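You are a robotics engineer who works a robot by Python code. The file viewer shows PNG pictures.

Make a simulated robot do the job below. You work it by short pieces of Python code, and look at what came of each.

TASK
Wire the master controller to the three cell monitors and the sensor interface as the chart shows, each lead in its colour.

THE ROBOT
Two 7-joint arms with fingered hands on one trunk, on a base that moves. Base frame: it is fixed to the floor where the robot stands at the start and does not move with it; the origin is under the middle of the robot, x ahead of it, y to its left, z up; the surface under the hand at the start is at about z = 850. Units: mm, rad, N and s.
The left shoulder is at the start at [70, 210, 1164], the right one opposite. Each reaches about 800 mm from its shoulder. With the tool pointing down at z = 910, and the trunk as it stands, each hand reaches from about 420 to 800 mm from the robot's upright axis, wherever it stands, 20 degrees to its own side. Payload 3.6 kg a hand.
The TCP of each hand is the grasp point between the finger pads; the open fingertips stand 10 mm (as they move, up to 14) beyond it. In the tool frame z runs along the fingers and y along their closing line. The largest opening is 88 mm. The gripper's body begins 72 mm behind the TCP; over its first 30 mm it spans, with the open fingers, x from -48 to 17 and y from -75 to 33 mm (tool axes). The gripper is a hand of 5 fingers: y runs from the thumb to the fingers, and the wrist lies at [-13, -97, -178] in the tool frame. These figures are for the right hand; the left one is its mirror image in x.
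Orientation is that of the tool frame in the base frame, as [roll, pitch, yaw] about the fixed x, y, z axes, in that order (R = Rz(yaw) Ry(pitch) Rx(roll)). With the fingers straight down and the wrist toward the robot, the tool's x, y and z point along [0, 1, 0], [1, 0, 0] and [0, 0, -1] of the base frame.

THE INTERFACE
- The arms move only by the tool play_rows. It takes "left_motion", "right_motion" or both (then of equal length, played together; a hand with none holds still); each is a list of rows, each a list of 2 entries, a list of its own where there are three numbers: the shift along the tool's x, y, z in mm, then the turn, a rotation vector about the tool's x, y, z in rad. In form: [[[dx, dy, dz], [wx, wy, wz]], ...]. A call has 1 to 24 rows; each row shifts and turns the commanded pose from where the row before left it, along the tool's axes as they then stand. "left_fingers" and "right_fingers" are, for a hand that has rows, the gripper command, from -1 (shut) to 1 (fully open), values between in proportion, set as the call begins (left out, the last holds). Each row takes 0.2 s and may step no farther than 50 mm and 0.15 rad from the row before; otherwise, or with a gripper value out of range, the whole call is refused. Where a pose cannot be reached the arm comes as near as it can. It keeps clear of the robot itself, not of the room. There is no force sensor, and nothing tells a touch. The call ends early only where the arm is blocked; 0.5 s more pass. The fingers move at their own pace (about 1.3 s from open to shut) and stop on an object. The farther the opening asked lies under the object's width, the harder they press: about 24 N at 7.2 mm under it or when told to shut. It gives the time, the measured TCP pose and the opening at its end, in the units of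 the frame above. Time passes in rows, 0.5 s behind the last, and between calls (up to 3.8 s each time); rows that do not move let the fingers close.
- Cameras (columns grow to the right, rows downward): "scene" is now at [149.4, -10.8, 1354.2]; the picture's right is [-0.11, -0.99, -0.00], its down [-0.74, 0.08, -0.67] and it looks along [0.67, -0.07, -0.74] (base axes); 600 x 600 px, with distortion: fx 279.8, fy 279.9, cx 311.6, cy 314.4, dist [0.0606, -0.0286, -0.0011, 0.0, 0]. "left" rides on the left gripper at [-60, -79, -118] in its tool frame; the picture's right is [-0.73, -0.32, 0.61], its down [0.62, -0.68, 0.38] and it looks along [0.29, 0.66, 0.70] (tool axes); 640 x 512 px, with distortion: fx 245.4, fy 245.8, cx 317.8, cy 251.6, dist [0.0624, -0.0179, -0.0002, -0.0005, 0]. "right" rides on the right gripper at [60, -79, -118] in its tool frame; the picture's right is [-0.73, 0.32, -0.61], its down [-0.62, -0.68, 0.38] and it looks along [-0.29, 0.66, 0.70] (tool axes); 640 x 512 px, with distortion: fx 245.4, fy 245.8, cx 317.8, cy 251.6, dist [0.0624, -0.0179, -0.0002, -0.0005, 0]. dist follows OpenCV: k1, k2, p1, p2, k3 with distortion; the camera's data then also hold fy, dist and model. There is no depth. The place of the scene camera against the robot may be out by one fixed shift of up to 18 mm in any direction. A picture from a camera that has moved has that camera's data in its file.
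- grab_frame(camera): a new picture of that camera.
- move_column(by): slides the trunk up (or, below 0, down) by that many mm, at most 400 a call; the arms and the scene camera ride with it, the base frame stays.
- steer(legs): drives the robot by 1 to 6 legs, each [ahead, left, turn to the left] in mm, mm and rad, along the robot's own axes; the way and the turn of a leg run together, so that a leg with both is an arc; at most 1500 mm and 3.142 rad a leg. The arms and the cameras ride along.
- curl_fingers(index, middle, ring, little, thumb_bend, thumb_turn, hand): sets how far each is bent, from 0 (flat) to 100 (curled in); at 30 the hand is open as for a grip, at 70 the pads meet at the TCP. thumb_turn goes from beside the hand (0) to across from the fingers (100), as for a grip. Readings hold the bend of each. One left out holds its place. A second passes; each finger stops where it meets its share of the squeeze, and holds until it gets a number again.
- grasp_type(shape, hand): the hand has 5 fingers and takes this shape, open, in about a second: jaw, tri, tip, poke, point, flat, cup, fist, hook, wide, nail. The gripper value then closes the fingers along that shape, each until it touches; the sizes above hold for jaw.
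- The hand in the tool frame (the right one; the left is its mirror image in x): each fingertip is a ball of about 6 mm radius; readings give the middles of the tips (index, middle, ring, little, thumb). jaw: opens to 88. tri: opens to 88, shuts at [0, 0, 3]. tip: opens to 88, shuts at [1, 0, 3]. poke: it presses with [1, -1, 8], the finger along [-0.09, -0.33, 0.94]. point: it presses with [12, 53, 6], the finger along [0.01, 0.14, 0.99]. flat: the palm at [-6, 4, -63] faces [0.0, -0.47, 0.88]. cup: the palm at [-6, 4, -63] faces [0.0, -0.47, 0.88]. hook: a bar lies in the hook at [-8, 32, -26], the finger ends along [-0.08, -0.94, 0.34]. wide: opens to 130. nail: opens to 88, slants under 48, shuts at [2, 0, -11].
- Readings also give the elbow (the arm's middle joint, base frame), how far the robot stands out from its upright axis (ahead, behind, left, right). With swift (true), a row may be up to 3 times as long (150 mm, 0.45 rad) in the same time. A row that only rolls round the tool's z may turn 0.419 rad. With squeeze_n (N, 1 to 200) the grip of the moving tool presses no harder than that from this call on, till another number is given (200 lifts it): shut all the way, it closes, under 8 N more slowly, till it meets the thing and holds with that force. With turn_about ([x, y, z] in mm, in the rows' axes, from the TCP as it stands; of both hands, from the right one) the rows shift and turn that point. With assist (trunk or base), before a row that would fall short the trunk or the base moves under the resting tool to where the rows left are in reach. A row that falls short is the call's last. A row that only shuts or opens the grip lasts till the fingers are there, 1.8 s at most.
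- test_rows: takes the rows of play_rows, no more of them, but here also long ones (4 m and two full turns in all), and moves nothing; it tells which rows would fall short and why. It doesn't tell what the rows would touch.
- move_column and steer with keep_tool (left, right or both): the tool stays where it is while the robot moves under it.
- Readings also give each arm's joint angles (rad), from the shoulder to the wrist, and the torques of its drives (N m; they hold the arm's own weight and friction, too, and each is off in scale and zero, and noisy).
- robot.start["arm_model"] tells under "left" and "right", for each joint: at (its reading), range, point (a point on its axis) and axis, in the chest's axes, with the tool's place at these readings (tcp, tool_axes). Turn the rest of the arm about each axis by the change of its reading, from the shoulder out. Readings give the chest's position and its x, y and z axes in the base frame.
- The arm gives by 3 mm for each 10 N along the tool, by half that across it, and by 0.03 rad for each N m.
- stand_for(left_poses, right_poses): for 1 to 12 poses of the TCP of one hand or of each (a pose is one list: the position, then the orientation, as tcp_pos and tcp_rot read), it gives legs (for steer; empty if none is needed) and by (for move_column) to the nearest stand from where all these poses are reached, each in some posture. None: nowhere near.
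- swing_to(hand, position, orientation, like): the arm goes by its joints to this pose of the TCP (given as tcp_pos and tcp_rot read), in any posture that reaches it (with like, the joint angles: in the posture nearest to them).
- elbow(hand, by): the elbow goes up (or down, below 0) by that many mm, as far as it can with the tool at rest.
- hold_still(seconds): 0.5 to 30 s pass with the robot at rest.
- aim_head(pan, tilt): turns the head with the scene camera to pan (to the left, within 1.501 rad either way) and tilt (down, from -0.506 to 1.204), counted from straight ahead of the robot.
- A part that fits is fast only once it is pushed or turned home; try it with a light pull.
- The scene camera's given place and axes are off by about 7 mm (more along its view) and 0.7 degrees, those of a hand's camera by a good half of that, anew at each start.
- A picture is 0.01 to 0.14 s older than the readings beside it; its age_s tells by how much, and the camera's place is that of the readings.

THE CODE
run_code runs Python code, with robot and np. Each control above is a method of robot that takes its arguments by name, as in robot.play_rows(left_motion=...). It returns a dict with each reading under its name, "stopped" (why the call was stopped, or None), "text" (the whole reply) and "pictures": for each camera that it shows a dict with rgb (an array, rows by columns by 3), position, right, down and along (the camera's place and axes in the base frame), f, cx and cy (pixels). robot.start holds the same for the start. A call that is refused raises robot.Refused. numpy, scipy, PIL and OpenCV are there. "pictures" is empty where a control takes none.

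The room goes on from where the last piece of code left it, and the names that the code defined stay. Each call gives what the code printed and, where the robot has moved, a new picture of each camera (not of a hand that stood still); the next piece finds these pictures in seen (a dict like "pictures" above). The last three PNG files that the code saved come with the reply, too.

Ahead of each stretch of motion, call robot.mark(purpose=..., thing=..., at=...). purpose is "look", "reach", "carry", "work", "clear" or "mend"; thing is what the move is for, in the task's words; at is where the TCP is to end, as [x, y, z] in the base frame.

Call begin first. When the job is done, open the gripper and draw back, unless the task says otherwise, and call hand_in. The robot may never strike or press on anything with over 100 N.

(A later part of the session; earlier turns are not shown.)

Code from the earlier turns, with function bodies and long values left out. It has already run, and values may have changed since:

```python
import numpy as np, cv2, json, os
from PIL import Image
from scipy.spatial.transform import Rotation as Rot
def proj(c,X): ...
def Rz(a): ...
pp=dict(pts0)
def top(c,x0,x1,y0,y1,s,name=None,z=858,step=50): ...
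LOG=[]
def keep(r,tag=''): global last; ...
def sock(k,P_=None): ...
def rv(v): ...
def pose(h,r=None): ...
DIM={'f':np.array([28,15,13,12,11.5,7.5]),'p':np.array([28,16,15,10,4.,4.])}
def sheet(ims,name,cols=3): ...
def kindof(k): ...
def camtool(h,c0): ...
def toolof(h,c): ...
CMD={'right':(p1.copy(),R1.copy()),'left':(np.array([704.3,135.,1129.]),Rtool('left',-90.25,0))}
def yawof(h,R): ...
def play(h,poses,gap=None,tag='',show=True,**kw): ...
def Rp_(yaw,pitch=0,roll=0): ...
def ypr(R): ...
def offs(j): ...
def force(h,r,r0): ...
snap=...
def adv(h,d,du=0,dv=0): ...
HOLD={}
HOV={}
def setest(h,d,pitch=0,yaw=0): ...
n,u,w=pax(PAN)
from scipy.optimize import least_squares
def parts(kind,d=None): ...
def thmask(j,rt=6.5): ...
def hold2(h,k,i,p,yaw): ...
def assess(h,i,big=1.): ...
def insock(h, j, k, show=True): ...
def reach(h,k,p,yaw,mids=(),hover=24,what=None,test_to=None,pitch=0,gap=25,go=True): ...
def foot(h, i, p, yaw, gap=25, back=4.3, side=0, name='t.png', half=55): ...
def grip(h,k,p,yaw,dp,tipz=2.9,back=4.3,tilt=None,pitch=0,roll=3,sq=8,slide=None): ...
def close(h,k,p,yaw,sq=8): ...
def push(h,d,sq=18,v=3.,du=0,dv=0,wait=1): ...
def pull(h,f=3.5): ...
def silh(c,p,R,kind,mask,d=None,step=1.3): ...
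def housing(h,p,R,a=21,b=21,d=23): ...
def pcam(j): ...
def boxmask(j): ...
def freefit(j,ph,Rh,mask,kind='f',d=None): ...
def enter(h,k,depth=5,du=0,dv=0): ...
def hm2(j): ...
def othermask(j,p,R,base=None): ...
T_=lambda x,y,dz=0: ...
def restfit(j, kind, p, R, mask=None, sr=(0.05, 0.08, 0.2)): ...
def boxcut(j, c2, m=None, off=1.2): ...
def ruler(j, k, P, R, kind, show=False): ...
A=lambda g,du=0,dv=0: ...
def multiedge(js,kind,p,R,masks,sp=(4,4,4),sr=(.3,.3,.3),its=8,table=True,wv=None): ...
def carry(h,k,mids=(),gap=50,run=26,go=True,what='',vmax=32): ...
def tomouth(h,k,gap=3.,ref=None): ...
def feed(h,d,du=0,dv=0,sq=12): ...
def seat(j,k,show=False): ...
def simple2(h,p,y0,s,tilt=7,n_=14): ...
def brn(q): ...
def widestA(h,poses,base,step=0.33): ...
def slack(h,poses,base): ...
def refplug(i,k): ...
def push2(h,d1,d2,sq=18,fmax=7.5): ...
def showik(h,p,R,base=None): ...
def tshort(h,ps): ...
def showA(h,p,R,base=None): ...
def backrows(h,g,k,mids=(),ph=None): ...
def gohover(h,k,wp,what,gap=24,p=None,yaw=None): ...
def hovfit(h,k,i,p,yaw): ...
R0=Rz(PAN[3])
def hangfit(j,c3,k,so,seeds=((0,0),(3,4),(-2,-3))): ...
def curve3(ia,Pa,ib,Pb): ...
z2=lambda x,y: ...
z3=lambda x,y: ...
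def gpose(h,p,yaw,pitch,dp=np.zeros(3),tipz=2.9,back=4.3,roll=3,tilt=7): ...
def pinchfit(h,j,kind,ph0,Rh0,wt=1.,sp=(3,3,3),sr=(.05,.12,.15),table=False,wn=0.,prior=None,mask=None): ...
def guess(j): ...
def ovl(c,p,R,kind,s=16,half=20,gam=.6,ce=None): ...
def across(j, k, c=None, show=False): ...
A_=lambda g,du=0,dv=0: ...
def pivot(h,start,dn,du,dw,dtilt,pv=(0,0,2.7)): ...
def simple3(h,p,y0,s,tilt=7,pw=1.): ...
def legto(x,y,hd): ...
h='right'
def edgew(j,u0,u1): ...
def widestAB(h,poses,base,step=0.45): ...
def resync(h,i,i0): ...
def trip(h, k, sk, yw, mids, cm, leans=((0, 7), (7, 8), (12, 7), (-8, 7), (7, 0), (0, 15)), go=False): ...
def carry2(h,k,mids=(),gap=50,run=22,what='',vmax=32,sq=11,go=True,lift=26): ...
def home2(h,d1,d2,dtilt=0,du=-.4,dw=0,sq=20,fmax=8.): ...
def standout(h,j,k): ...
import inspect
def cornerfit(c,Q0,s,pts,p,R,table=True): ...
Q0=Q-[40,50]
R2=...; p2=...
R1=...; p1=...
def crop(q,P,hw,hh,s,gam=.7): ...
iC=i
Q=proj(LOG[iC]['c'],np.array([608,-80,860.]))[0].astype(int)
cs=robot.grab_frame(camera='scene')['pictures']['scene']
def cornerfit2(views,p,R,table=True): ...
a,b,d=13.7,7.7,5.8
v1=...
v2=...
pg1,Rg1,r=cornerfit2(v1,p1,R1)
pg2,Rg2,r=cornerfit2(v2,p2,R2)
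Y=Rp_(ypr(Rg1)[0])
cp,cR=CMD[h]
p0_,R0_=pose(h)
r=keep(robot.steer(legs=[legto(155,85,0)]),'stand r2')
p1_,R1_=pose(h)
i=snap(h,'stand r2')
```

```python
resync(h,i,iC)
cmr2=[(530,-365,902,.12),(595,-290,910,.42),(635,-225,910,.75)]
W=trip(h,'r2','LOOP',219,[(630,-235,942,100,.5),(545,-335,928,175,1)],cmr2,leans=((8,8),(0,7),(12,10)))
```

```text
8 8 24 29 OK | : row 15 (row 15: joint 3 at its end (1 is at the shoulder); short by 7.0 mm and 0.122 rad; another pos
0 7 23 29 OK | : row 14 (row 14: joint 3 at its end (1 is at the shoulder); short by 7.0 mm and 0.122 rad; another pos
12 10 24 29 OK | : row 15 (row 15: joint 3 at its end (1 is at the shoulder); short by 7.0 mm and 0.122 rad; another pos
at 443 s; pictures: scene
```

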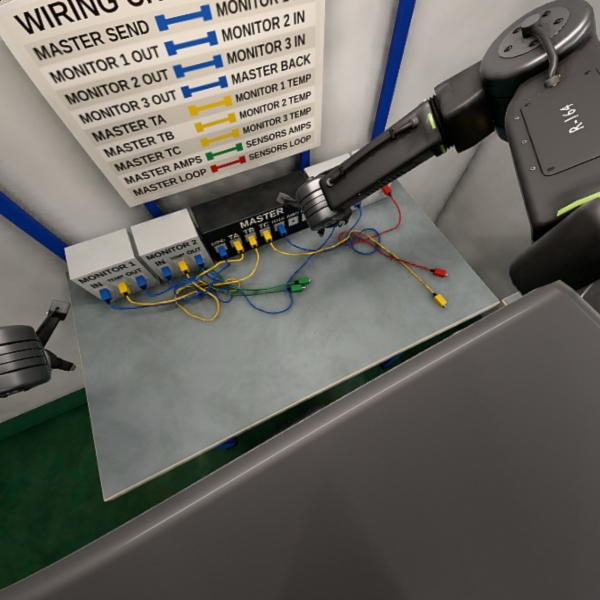

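```python
for mids,cm in [([(630,-235,942,100,.5),(545,-335,928,175,1)],[(550,-350,902,.1),(615,-260,910,.35),(640,-205,910,.7)]),
                ([(630,-235,942,100,.5),(545,-335,928,175,1)],[(550,-340,902,.1),(610,-230,910,.3),(635,-170,910,.7)]),
                ([(640,-200,942,110,.5),(570,-300,928,190,1)],[(550,-340,902,.08),(610,-230,910,.25),(635,-180,910,.65)]),
                ([(640,-200,942,110,.5),(570,-300,928,190,1)],[(570,-370,902,.1),(640,-290,915,.35),(655,-215,915,.7)])]:
    W=trip(h,'r2','LOOP',219,mids,cm,leans=((8,8),))
```

```text
8 8 24 30 OK | OK
8 8 24 30 OK | OK
8 8 24 31 OK | OK
8 8 24 30 OK | : row 16 (row 16: joint 3 at its end (1 is at the shoulder); short by 21.0 mm and 0.367 rad; another po
at 443 s; pictures: scene
```

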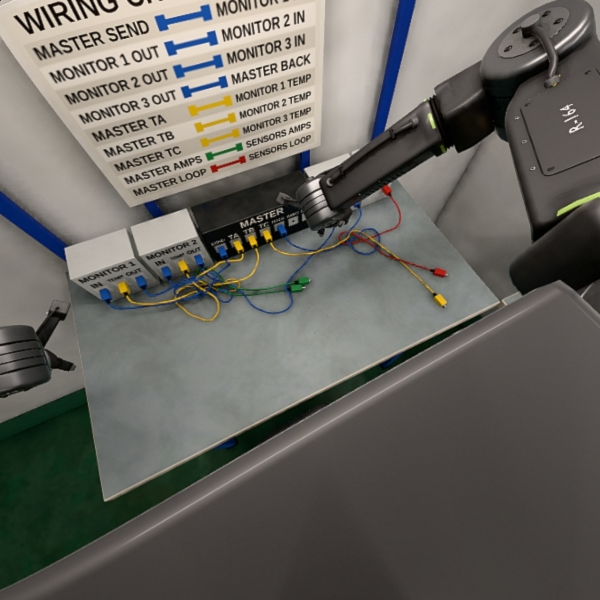

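```python
g=gpose(h,pp['r2'],219,0);showik(h,*g)
g=gpose(h,pg1,256,-10);print();showik(h,*g)
for q in (222,213): print(LOG[q]['tag'],LOG[q]['r']['right_elbow'],LOG[q]['r']['right_tcp_pos'],LOG[q]['r']['robot x, y, heading'])
print(min((e['r']['right_elbow'][1],e['r']['right_elbow'],e['tag']) for e in LOG if 'right_elbow' in e.get('r',{})))
```

```text
    B [ 1.25  0.96 -2.51  0.8  -0.48  1.37  0.31] [ 241. -451.  -81.] 0.04
    B [ 1.23  0.97 -2.44  0.8  -0.53  1.38  0.33] [ 237. -453.  -83.] 0.03
    B [ 1.21  0.99 -2.38  0.8  -0.58  1.39  0.35] [ 234. -455.  -85.] 0.02
    B [ 1.18  1.   -2.31  0.8  -0.63  1.4   0.36] [ 230. -457.  -87.] 0.01
    A [ 1.25  0.96 -2.51  0.8   2.66 -1.37 -2.83] [ 241. -451.  -81.] 0.04
    A [ 1.23  0.97 -2.44  0.8   2.61 -1.38 -2.81] [ 237. -453.  -83.] 0.03
    A [ 1.21  0.99 -2.38  0.8   2.56 -1.39 -2.8 ] [ 234. -455.  -85.] 0.02
    A [ 1.18  1.   -2.31  0.8   2.51 -1.4  -2.78] [ 230. -457.  -87.] 0.01

    B [ 1.38  0.22 -2.57  0.84 -0.42  1.31  0.37] [ 360. -261.  -81.] 0.00
    B [ 1.37  0.24 -2.51  0.84 -0.47  1.32  0.39] [ 359. -265.  -83.] 0.05
    B [ 1.35  0.25 -2.46  0.84 -0.53  1.33  0.41] [ 357. -269.  -86.] 0.08
    B [ 1.34  0.27 -2.41  0.84 -0.58  1.35  0.43] [ 355. -273.  -89.] 0.07
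    B [ 1.32  0.28 -2.36  0.84 -0.63  1.36  0.45] [ 354. -276.  -92.] 0.05
    B [ 1.31  0.3  -2.31  0.84 -0.68  1.37  0.47] [ 352. -279.  -95.] 0.04
    B [ 1.29  0.31 -2.25  0.84 -0.73  1.39  0.48] [ 350. -282.  -99.] 0.03
    B [ 1.28  0.32 -2.2   0.84 -0.78  1.4   0.5 ] [ 348. -285. -102.] 0.01
    A [ 1.38  0.22 -2.57  0.84  2.72 -1.31 -2.77] [ 360. -261.  -81.] 0.00
    A [ 1.37  0.24 -2.51  0.84  2.67 -1.32 -2.75] [ 359. -265.  -83.] 0.05
    A [ 1.35  0.25 -2.46  0.84  2.61 -1.33 -2.73] [ 357. -269.  -86.] 0.08
    A [ 1.34  0.27 -2.41  0.84  2.56 -1.35 -2.71] [ 355. -273.  -89.] 0.07
    A [ 1.32  0.28 -2.36  0.84  2.51 -1.36 -2.69] [ 354. -276.  -92.] 0.05
    A [ 1.31  0.3  -2.31  0.84  2.46 -1.37 -2.67] [ 352. -279.  -95.] 0.04
    A [ 1.29  0.31 -2.25  0.84  2.41 -1.39 -2.66] [ 350. -282.  -99.] 0.03
    A [ 1.28  0.32 -2.2   0.84  2.36 -1.4  -2.64] [ 348. -285. -102.] 0.01
hover y5 [267.8, -319.6, 1281.4] [399.9, -330.4, 886.4] [155.5, 191.2, -0.006]
hover b5 [283.7, -316.8, 1277.6] [534.1, -215.5, 883.7] [155.5, 191.2, -0.006]
(-660.8, [383.3, -660.8, 1300.0], 'closed y2')
at 443 s; pictures: none, as the robot has not moved
```

```python
cmr2=[(550,-345,902,.1),(612,-245,910,.33),(638,-195,910,.7)]
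W=trip(h,'r2','LOOP',220,[(630,-235,942,100,.5),(545,-335,928,175,1)],cmr2,leans=((8,8),))
i=gohover(h,'r2',W[0],'red lead (free end)',gap=24)
```

```text
8 8 24 30 OK | OK
t 449.1 stop None | read-cmd [-0.35  2.58  0.68] [-0.17  0.07 -0.25] gap 21.7 
  q [1.169, 1.173, -2.011, 1.038, 2.194, -1.405, -2.594] tau [8.86, 5.66, 3.63, -0.88, 0.14, -0.39, 0.12] 
  tips [[7.8, 17.8, 3.3], [-8.2, 17.8, 4.0], [-0.8, -19.2, 2.5]] chest [158.3, 85.6, 1323.4]
first [ 468.39 -423.48  856.75] [-139.74   -0.      0.  ]
plug [ 469.13 -423.23  856.75] [-140.42    0.      0.  ] rms 0.30 dil 0.22 arm offset [0.22 1.71 0.31] 0
at 449 s; pictures: scene, right, a.png, t.png
```

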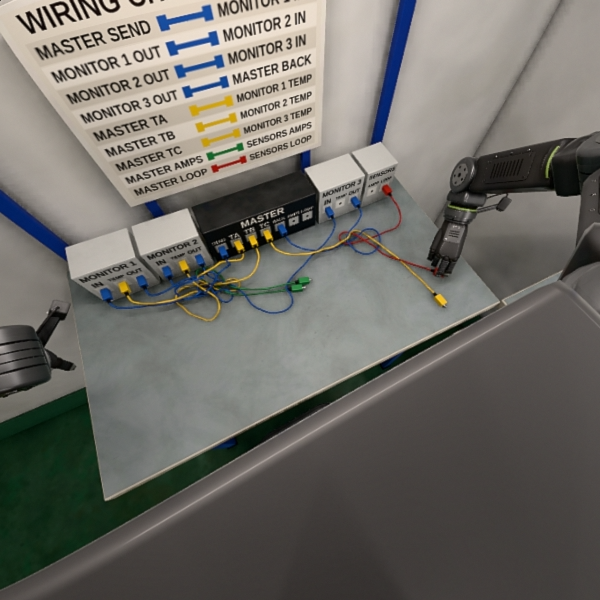

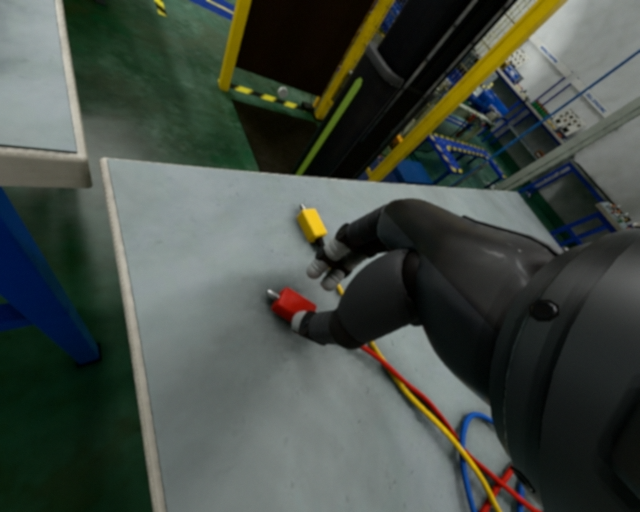

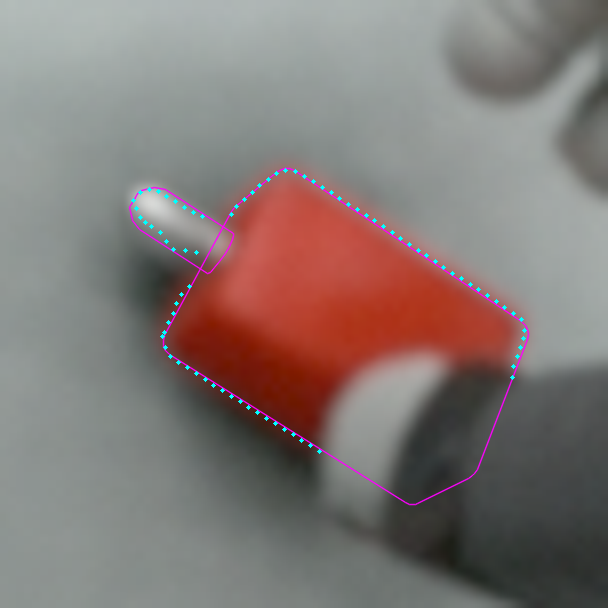

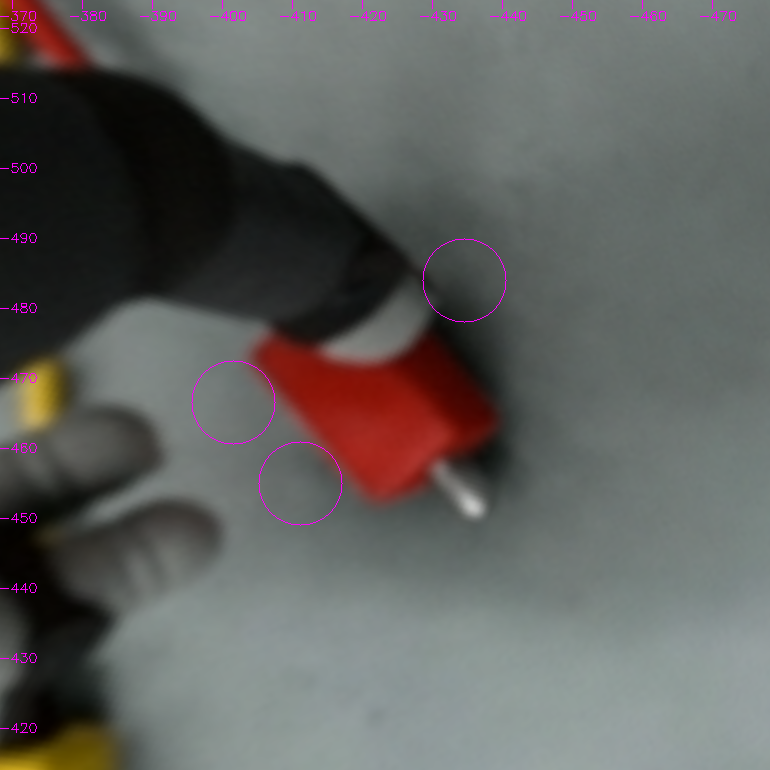

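```python
V=HOV[h];g=gpose(h,V['p'],222,0,V['dp']);t=tshort(h,[g]);print(t)
if t=='OK': i=grip(h,'r2',V['p'],222,V['dp']+[0,0,-.4],back=4.)
```

```text
OK
  F [ 0.33 -0.54 -0.67]
t 451.7 stop None | read-cmd [2.75 4.54 0.99] [-0.1   0.05 -0.13] gap 11.4 
  q [1.206, 1.009, -2.29, 0.841, 2.449, -1.403, -2.768] tau [9.09, 5.05, 2.29, -1.79, 0.07, -0.41, 0.1] 
  tips [[7.7, 12.0, 2.5], [-7.1, 11.6, 3.3], [0.5, -12.0, 3.3]] chest [158.3, 87.6, 1322.1]
  F [-0.45 -0.19  1.04]
closed: tool-cmd [2.18 4.23 0.3 ] in hand [ 5.95 -0.34  4.02] [ 0.18 -7.06  3.02] rms 0.31 dil 0.21 tips in plug [[1.5, -12.2, 2.4], [-13.1, -11.9, -0.3], [-5.5, 11.7, -0.6]]
at 452 s; pictures: scene, right, a.png
```

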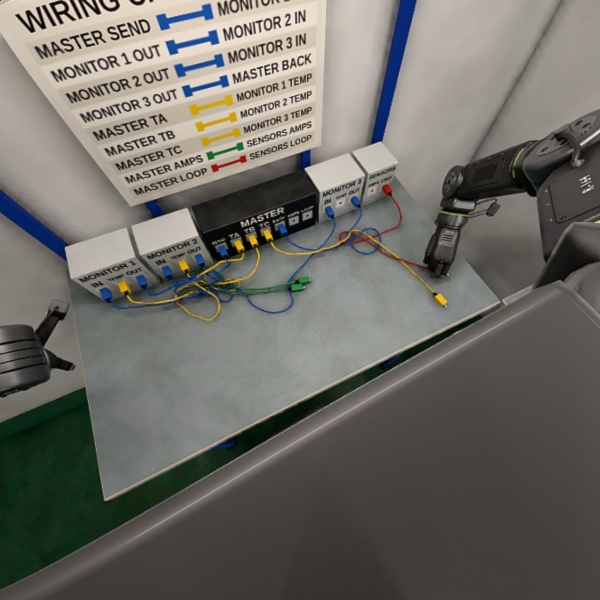

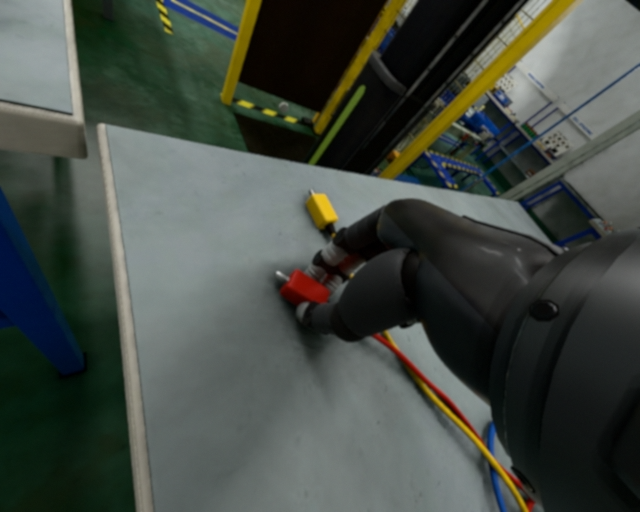

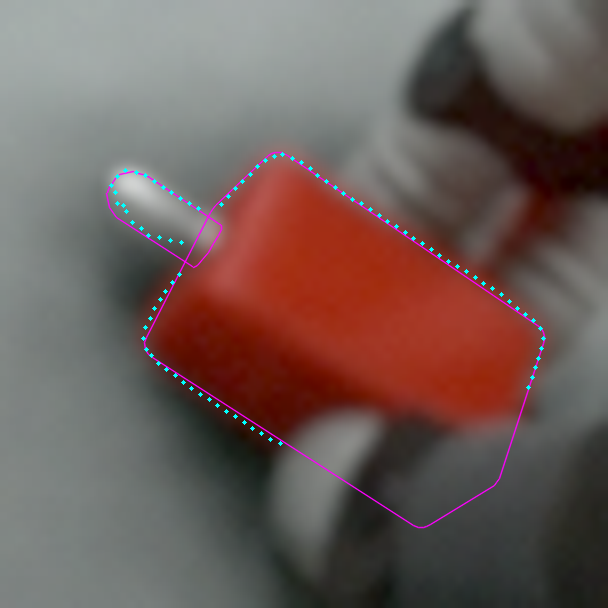

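```python
i=carry2(h,'LOOP',cmr2,what='red lead to MASTER LOOP',sq=10)
```

```text
rows 33
t 460.3 stop None | read-cmd [0.98 5.56 0.89] [-0.05  0.13 -0.17] gap 10.8 
  q [1.477, 0.436, -2.295, 1.386, 1.182, -1.395, 2.831] tau [14.06, 0.2, 4.23, -0.92, -0.25, -0.38, 0.04] 
  tips [[6.5, 10.4, 3.3], [-7.0, 11.9, 2.7], [0.5, -11.5, 3.5]] chest [159.7, 87.9, 1322.4]
in hand [ 5.83 -0.74  5.06] [ 1.19 -8.31  3.3 ] tip change [-0.19 -0.8   1.54] rms 0.38 dil 0.21 tips [[0.2, -11.0, 2.4], [-13.3, -12.3, 1.2], [-5.3, 10.9, 0.2]] 
 arm offset [1.47 3.02 0.36] [-0.05  0.19 -0.1 ] (np.float64(0.2), 12)
at 460 s; pictures: scene, right, a.png
```

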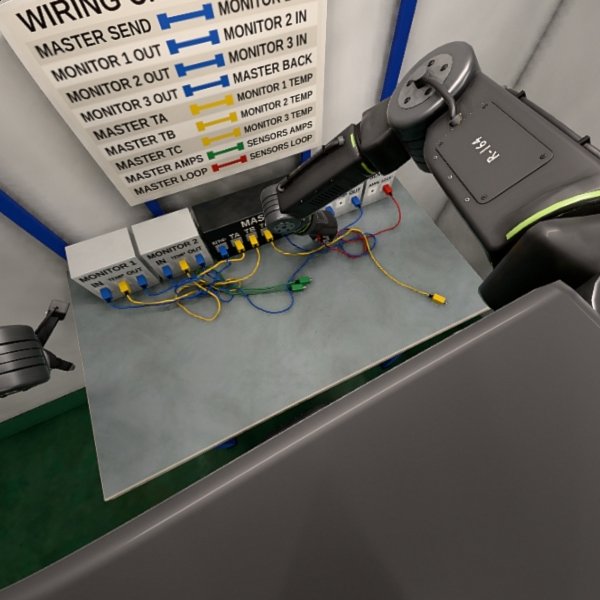

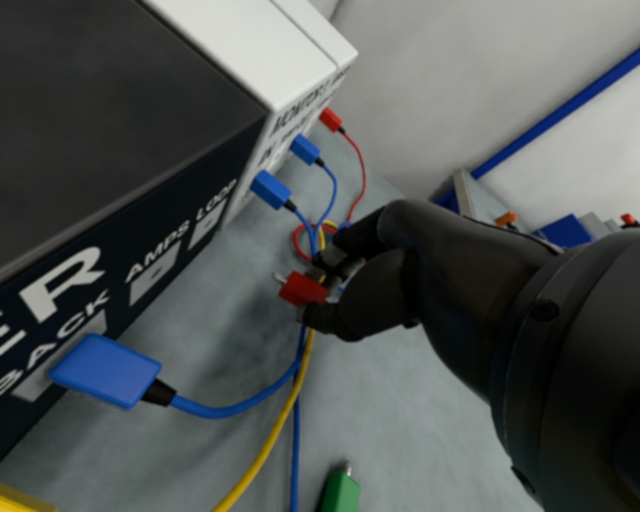

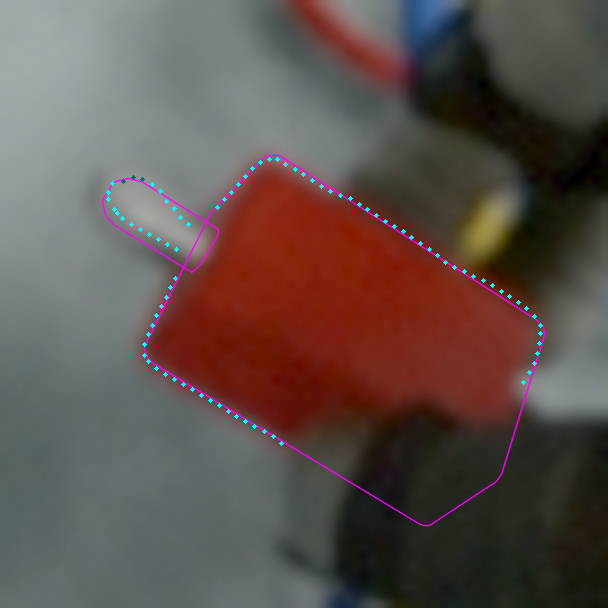

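```python
H=HOLD[h];refB=refplug(i,'BACK');refM=refplug(i,'M3IN')
ct=camtool(h,LOG[i]['c']);ct0=camtool(h,LOG[H['i']]['c'])
setest(h,(-.2,-1.1,1.05),-.6,1.8)
sheet([ovl(ct0,*H['table'],'p',s=14,half=22,ce=H['table'][0]+[10,0,0]),ovl(ct,*H['table'],'p',s=14,half=22,ce=H['table'][0]+[10,0,0]),ovl(ct,*H['est'],'p',s=14,half=22,ce=H['table'][0]+[10,0,0])],'a.png')
```

```text
ref BACK [-14.23   0.48  -0.31] [1.1  0.04 1.5 ] rms 0.29 n 202
ref M3IN [-13.67  -0.59  -0.32] [-2.18  0.54  0.55] rms 0.29 n 86
tip [28.57 -1.51  7.89] [ 2.03 -7.56  3.24]
at 460 s; pictures: a.png
```

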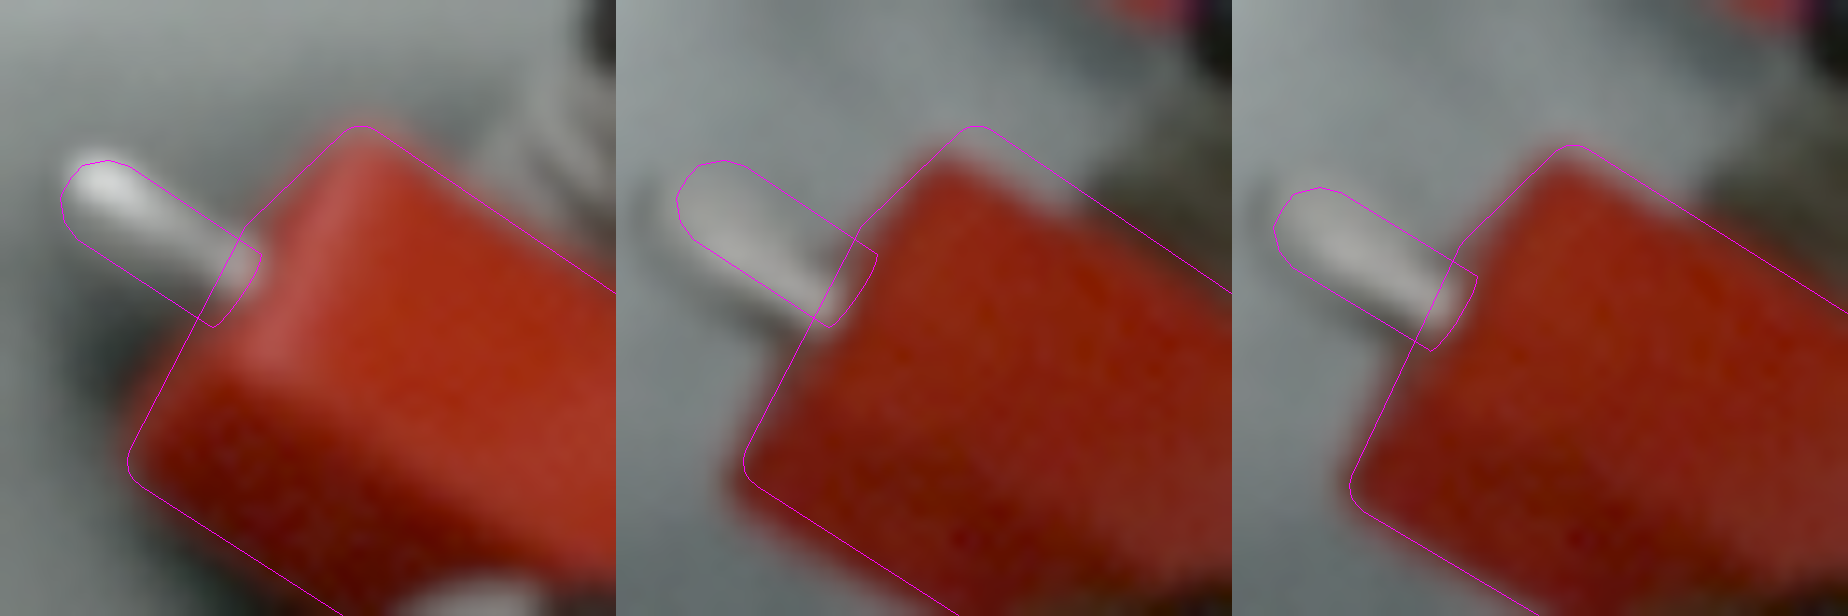

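```python
e=tomouth(h,'LOOP',3.,ref=refB)
j=len(LOG)-1
c3,a=ruler(j,*refM);pt,Rt=toolof(h,c3);p,R=H['est'];print((pt+Rt@(p+R[:,0]*(14+DIM['p'][3]))-sock('LOOP'))@np.array([n,u,w]).T)
sheet([a],'b.png')
```

```text
mouth LOOP BACK seen off by [-0.13  1.01 -0.  ] rms 0.67 n 57 tool-cmd [2.15 4.32 1.17]
offset cam [1.97 3.31 1.17] read [1.5  4.35 0.74] assumed [1.47 3.02 0.36]
moved in pinch [ 0.65  0.06 -0.04] [ 0.71 -0.1   0.04] 35
tip n,u,w [-2.38 -1.35  0.79] ypr [ 0.08 -0.02 -0.22]
mouth LOOP M3IN seen off by [ 0.27  1.54 -0.  ] rms 0.22 n 22 tool-cmd [1.77 4.86 1.17]
[-2.78 -1.88  0.79]
at 462 s; pictures: scene, right, a.png, b.png
```

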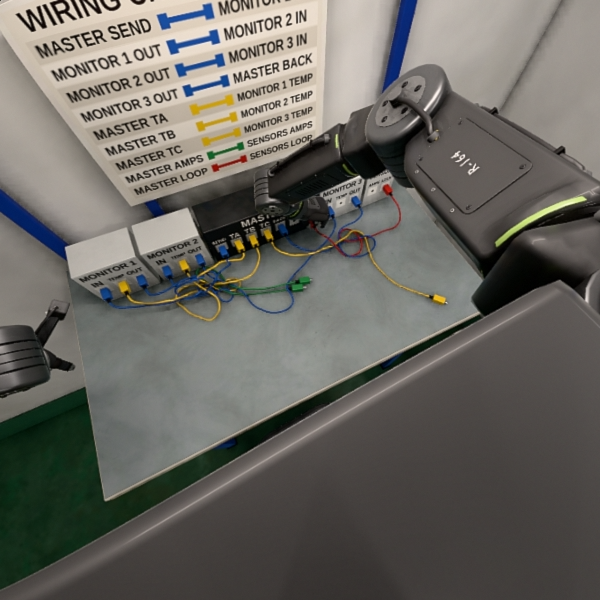

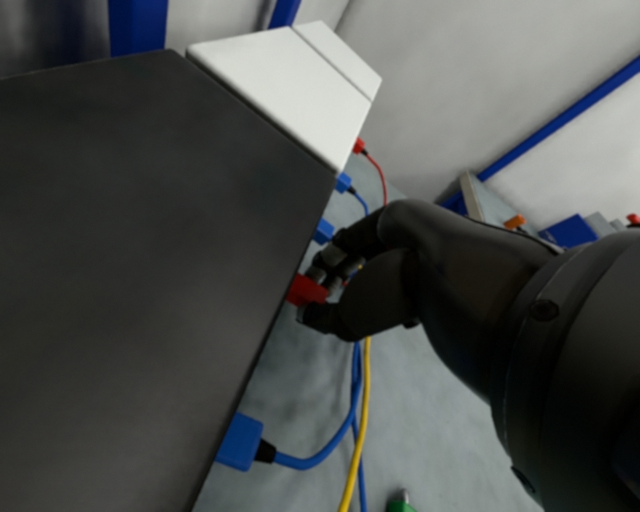

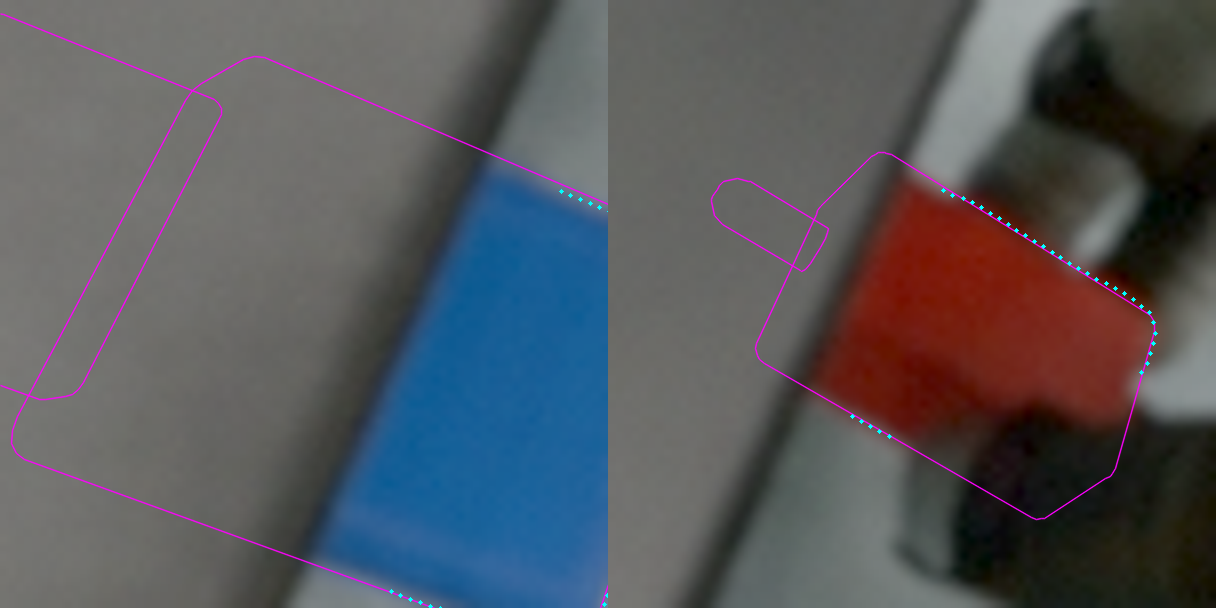

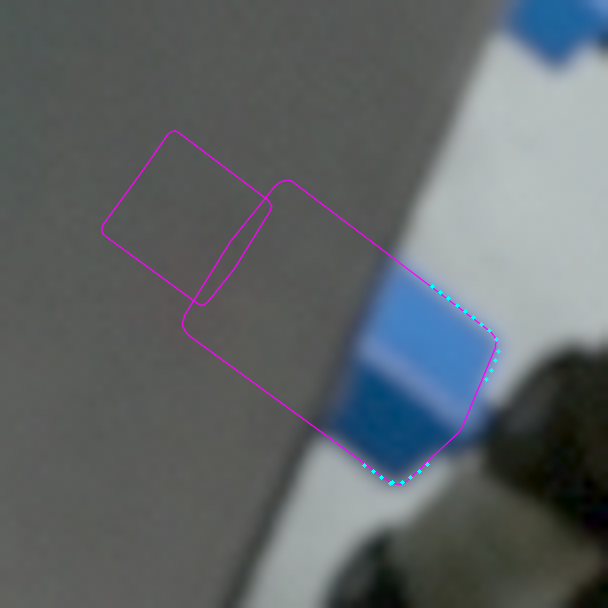

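```python
def nudge(h,d,du,dv,refs):
    H=HOLD[h];k=H['sock'];kind=kindof(H['k']);H['r0']=play(h,[adv(h,d,du,dv)],gap=0,tag='mouth '+k,show=False);j=snap(h,'mouth '+k,lm=False,free=False);p,R=H['est'];print('read',pose(h)[0]-CMD[h][0]);ims=[]
    for ref in refs:
        c3,a=ruler(j,*ref);pt,Rt=toolof(h,c3);ims.append(a);print('  tip',(pt+Rt@(p+R[:,0]*(14+DIM[kind][3]))-sock(k))@np.array([n,u,w]).T)
    sheet(ims+[ovl(camtool(h,LOG[j]['c']),p,R,kind,s=12,half=25,ce=p)],'a.png');return j
j=nudge(h,.6,1.4,-.3,[refB,refM])
```

```text
read [1.36 3.47 0.04]
mouth LOOP BACK seen off by [-0.88  0.37 -0.  ] rms 0.52 n 59 tool-cmd [2.01 3.19 0.25]
  tip [-1.87  1.18 -0.42]
mouth LOOP M3IN seen off by [-0.26  0.87 -0.  ] rms 0.26 n 23 tool-cmd [1.4  3.71 0.25]
  tip [-2.5   0.68 -0.42]
at 463 s; pictures: scene, a.png
```

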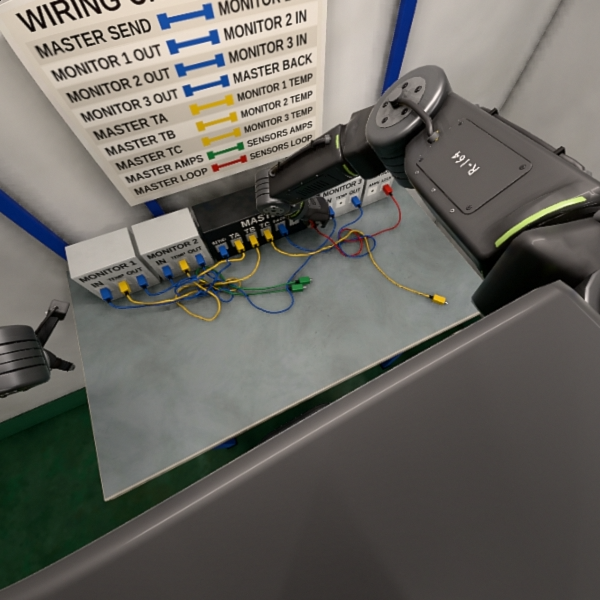

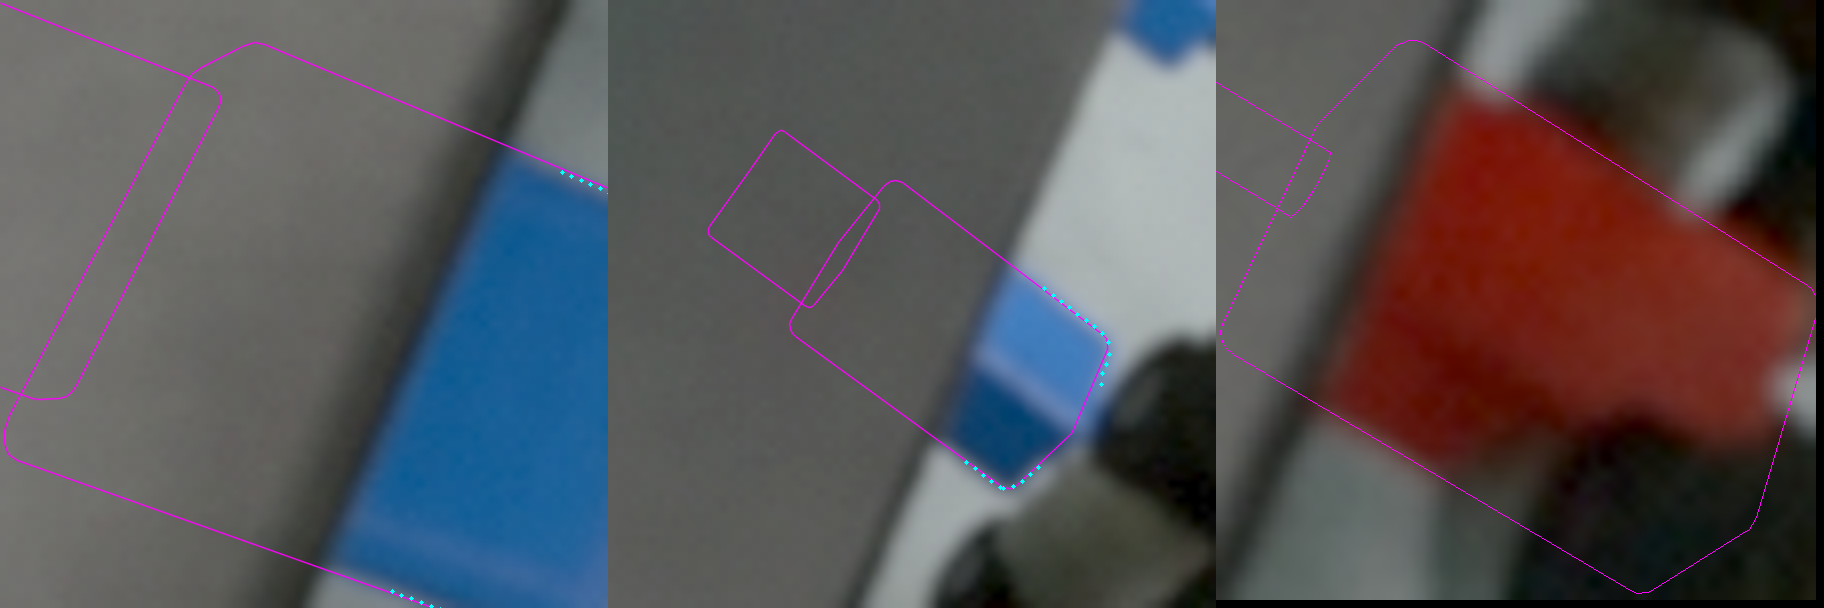

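```python
def remeasure(h,refs):
    H=HOLD[h];k=H['sock'];kind=kindof(H['k']);j=snap(h,'mouth '+k,lm=False,free=False);p,R=H['est'];print('read',np.array(LOG[j]['r'][h+'_tcp_pos'])-CMD[h][0],LOG[j]['r']['clock'])
    for ref in refs:
        c3,a=ruler(j,*ref);pt,Rt=toolof(h,c3);print('  tip',(pt+Rt@(p+R[:,0]*(14+DIM[kind][3]))-sock(k))@np.array([n,u,w]).T)
    return j
j=remeasure(h,[refB,refM]); print([(q,LOG[q]['tag'],LOG[q]['r']['clock'],LOG[q]['r']['chest position']) for q in range(len(LOG)-5,len(LOG))])
```

```text
read [1.36 3.47 0.04] 462.5
mouth LOOP BACK seen off by [-0.9   0.37 -0.  ] rms 0.51 n 59 tool-cmd [2.02 3.19 0.25]
  tip [-1.86  1.18 -0.42]
mouth LOOP M3IN seen off by [-0.29  0.82 -0.  ] rms 0.25 n 23 tool-cmd [1.44 3.67 0.25]
  tip [-2.46  0.73 -0.42]
[(234, 'closed r2', 451.7, [158.3, 87.6, 1322.1]), (235, 'so LOOP', 460.3, [159.7, 87.9, 1322.4]), (236, 'mouth LOOP', 461.8, [159.9, 88.0, 1322.4]), (237, 'mouth LOOP', 462.5, [159.8, 87.9, 1322.4]), (238, 'mouth LOOP', 462.5, [159.8, 87.9, 1322.4])]
at 463 s; pictures: none, as the robot has not moved
```

```python
j=feed(h,5.2,-.7,.45)
for ref in (refB,refM):
    c3,a=ruler(j,*ref);pt,Rt=toolof(h,c3);p,R=H['est'];print('  tip',(pt+Rt@(p+R[:,0]*23)-sock('LOOP'))@np.array([n,u,w]).T)
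```

```text
t 463.8 stop None | read-cmd [0.93 1.19 0.39] [-0.24  0.18 -0.03] gap 11.3 
  q [1.41, 0.349, -2.236, 1.08, 1.222, -1.365, 2.655] tau [17.35, 0.45, 4.08, -1.67, -0.81, -0.08, 0.25] 
  tips [[6.5, 10.4, 3.3], [-8.2, 11.5, 3.8], [0.1, -11.6, 2.2]] chest [158.5, 87.8, 1321.8]
F [ 3.19 -0.19  0.92]
tcp-panel 27.1 edge -0.4 | stands out 6.5 (sd 0.4) moved in pinch [ 0.1  0.  -0. ] turn [ 0.5 -0.4  0. ] | u,w 2.4 0.2 rms 0.18 n 19
entered LOOP BACK seen off by [ 0.4   1.16 -0.  ] rms 0.47 n 37 tool-cmd [0.99 2.49 0.41]
  tip [2.34 1.22 0.18]
Traceback (most recent call last):
  File "code314", line 3, in <module>
    c3,a=ruler(j,*ref);pt,Rt=toolof(h,c3);p,R=H['est'];print('  tip',(pt+Rt@(p+R[:,0]*23)-sock('LOOP'))@np.array([n,u,w]).T)
         ~~~~~^^^^^^^^
  File "code164", line 12, in ruler
    c2=cam(j);p,R_,I=edgefit(c2,P,R,kind,boxcut(j,c2,thmask(j),2.),sp=(3,3,1e-3),sr=(1e-3,)*3,wn=0,dil=(.35,.1),its=9);c3=dict(c2);c3['position']=c2['position']-(p-P)
                     ~~~~~~~^^^^^^^^^^^^^^^^^^^^^^^^^^^^^^^^^^^^^^^^^^^^^^^^^^^^^^^^^^^^^^^^^^^^^^^^^^^^^^^^^^^^^^^^^^
IndexError: too many indices for array: array is 1-dimensional, but 2 were indexed
at 464 s; pictures: scene, right, a.png
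```

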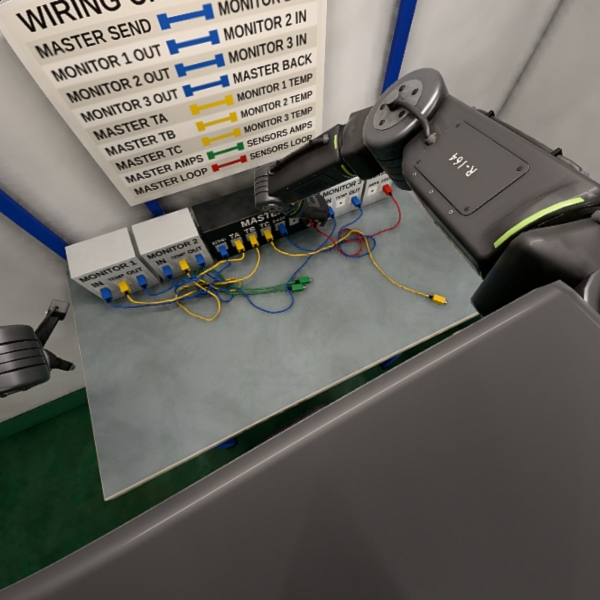

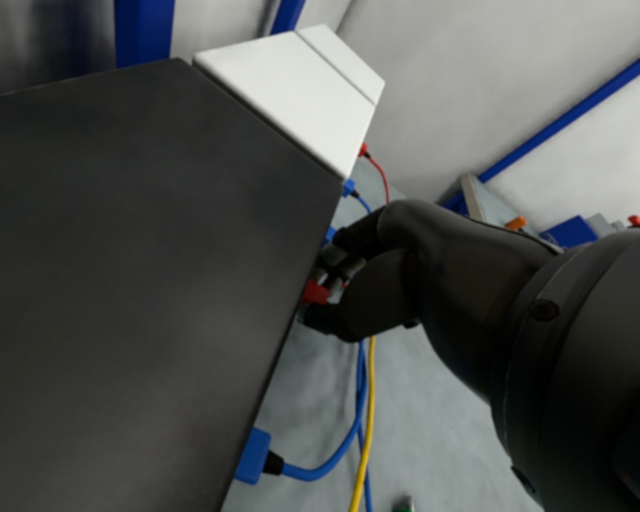

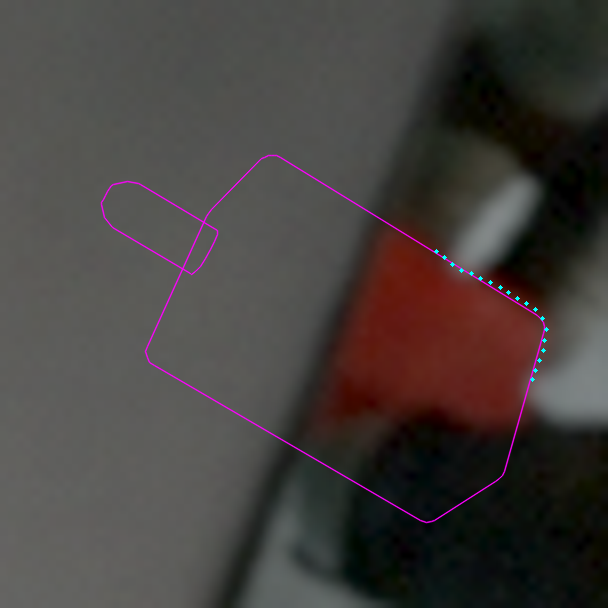

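```python
F=home2(h,4.5,13.5,0,du=-1.2,sq=20)
```

```text
half F [ 8.62  0.92 -1.05] [[8.9, 9.8, 3.1], [-5.8, 11.8, 3.9], [-1.1, -10.3, 1.6]]
tcp-panel 24.9 edge 0.7 | stands out 4.1 (sd 0.4) moved in pinch [ 0.4 -0.2  0.2] turn [ 0.5 -0.3  0. ] | u,w 2.8 -0.0 rms 0.10 n 14
at 465 s; pictures: scene, a.png
```

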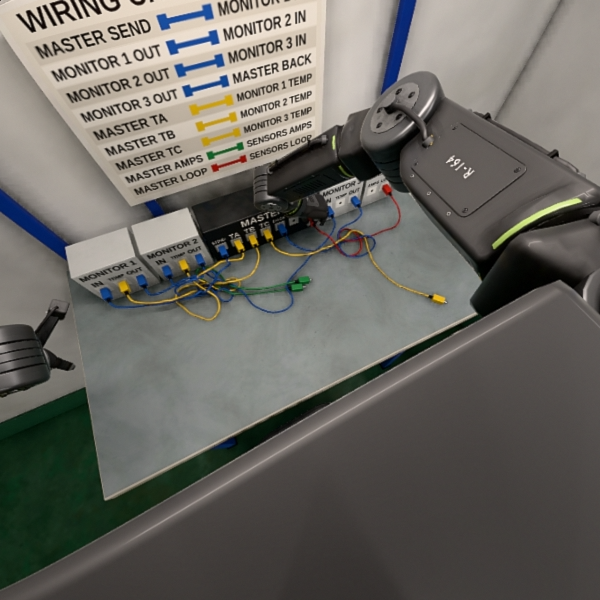

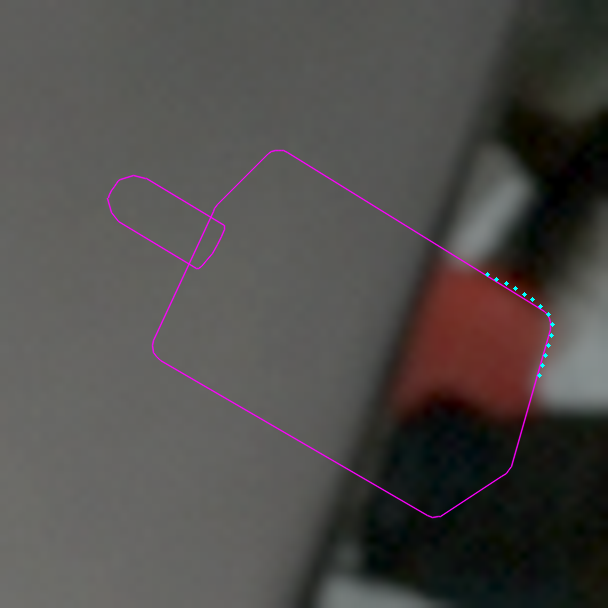

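```python
j=len(LOG)-1;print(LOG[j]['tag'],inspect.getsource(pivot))
c3,a=ruler(j,*refB);pt,Rt=toolof(h,c3);p,R=H['est'];M_=np.array([n,u,w]).T
print('tip',(pt+Rt@(p+R[:,0]*23)-sock('LOOP'))@M_,'centre',(pt+Rt@p-sock('LOOP'))@M_,'rear',(pt+Rt@(p-R[:,0]*14)-sock('LOOP'))@M_)
print('tips',((np.array(LOG[j]['r']['right_fingertips'])[[0,1,4]]@Rt.T+pt-sock('LOOP'))@M_).round(1).tolist())
sheet([a,ovl(c3,sock('LOOP')-n*18.1,R0,'p',s=12,half=25,ce=sock('LOOP')-n*25)],'a.png')
```

```text
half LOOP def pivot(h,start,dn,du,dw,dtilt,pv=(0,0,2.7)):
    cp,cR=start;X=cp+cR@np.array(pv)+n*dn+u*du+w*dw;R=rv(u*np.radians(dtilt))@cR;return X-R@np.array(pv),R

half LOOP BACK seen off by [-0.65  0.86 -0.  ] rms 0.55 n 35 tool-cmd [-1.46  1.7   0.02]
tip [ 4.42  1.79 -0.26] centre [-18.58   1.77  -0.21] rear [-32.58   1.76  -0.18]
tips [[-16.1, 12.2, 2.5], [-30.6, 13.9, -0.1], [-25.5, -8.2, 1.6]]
at 465 s; pictures: a.png
```

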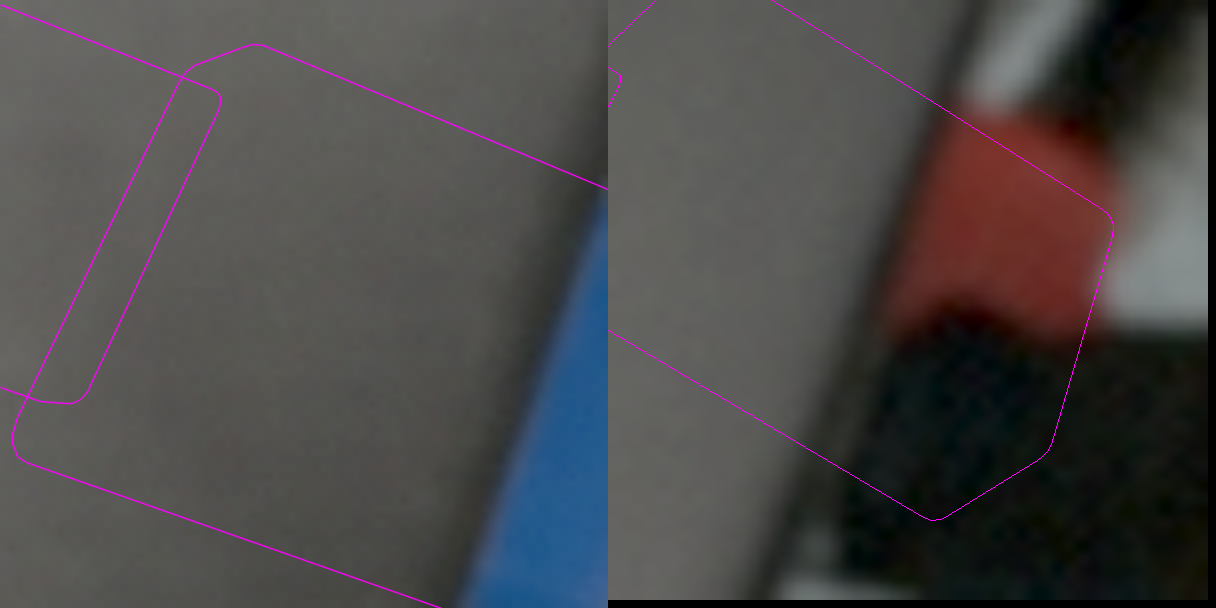

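```python
st=CMD[h];ps=[pivot(h,st,d,du,0,0) for d,du in ((1.2,-1.3),(3.6,-2.0),(6.5,-2.4),(8.3,-2.6),(9.,-2.6))]
r=play(h,ps,gap=0,squeeze_n=20,tag='push LOOP');F=force(h,r,H['r0']);H['Fh']=F;print('F',F)
j=snap(h,'pushed LOOP',free=False);standout(h,j,'LOOP')
```

```text
t 466.3 stop None | read-cmd [-3.48  1.65  0.39] [-0.4   0.37 -0.11] gap 9.5 
  q [1.388, 0.314, -2.22, 0.991, 1.234, -1.361, 2.602] tau [19.88, -1.0, 5.51, -3.69, -2.01, 1.68, 0.43] 
  tips [[5.2, 11.0, 3.0], [-7.2, 10.6, 2.7], [-1.1, -10.3, 1.6]] chest [156.8, 87.5, 1321.6]
F [14.09  0.74 -2.57]
tcp [-18.14  -0.21   4.66]
hidden
at 466 s; pictures: scene, right, a.png
```

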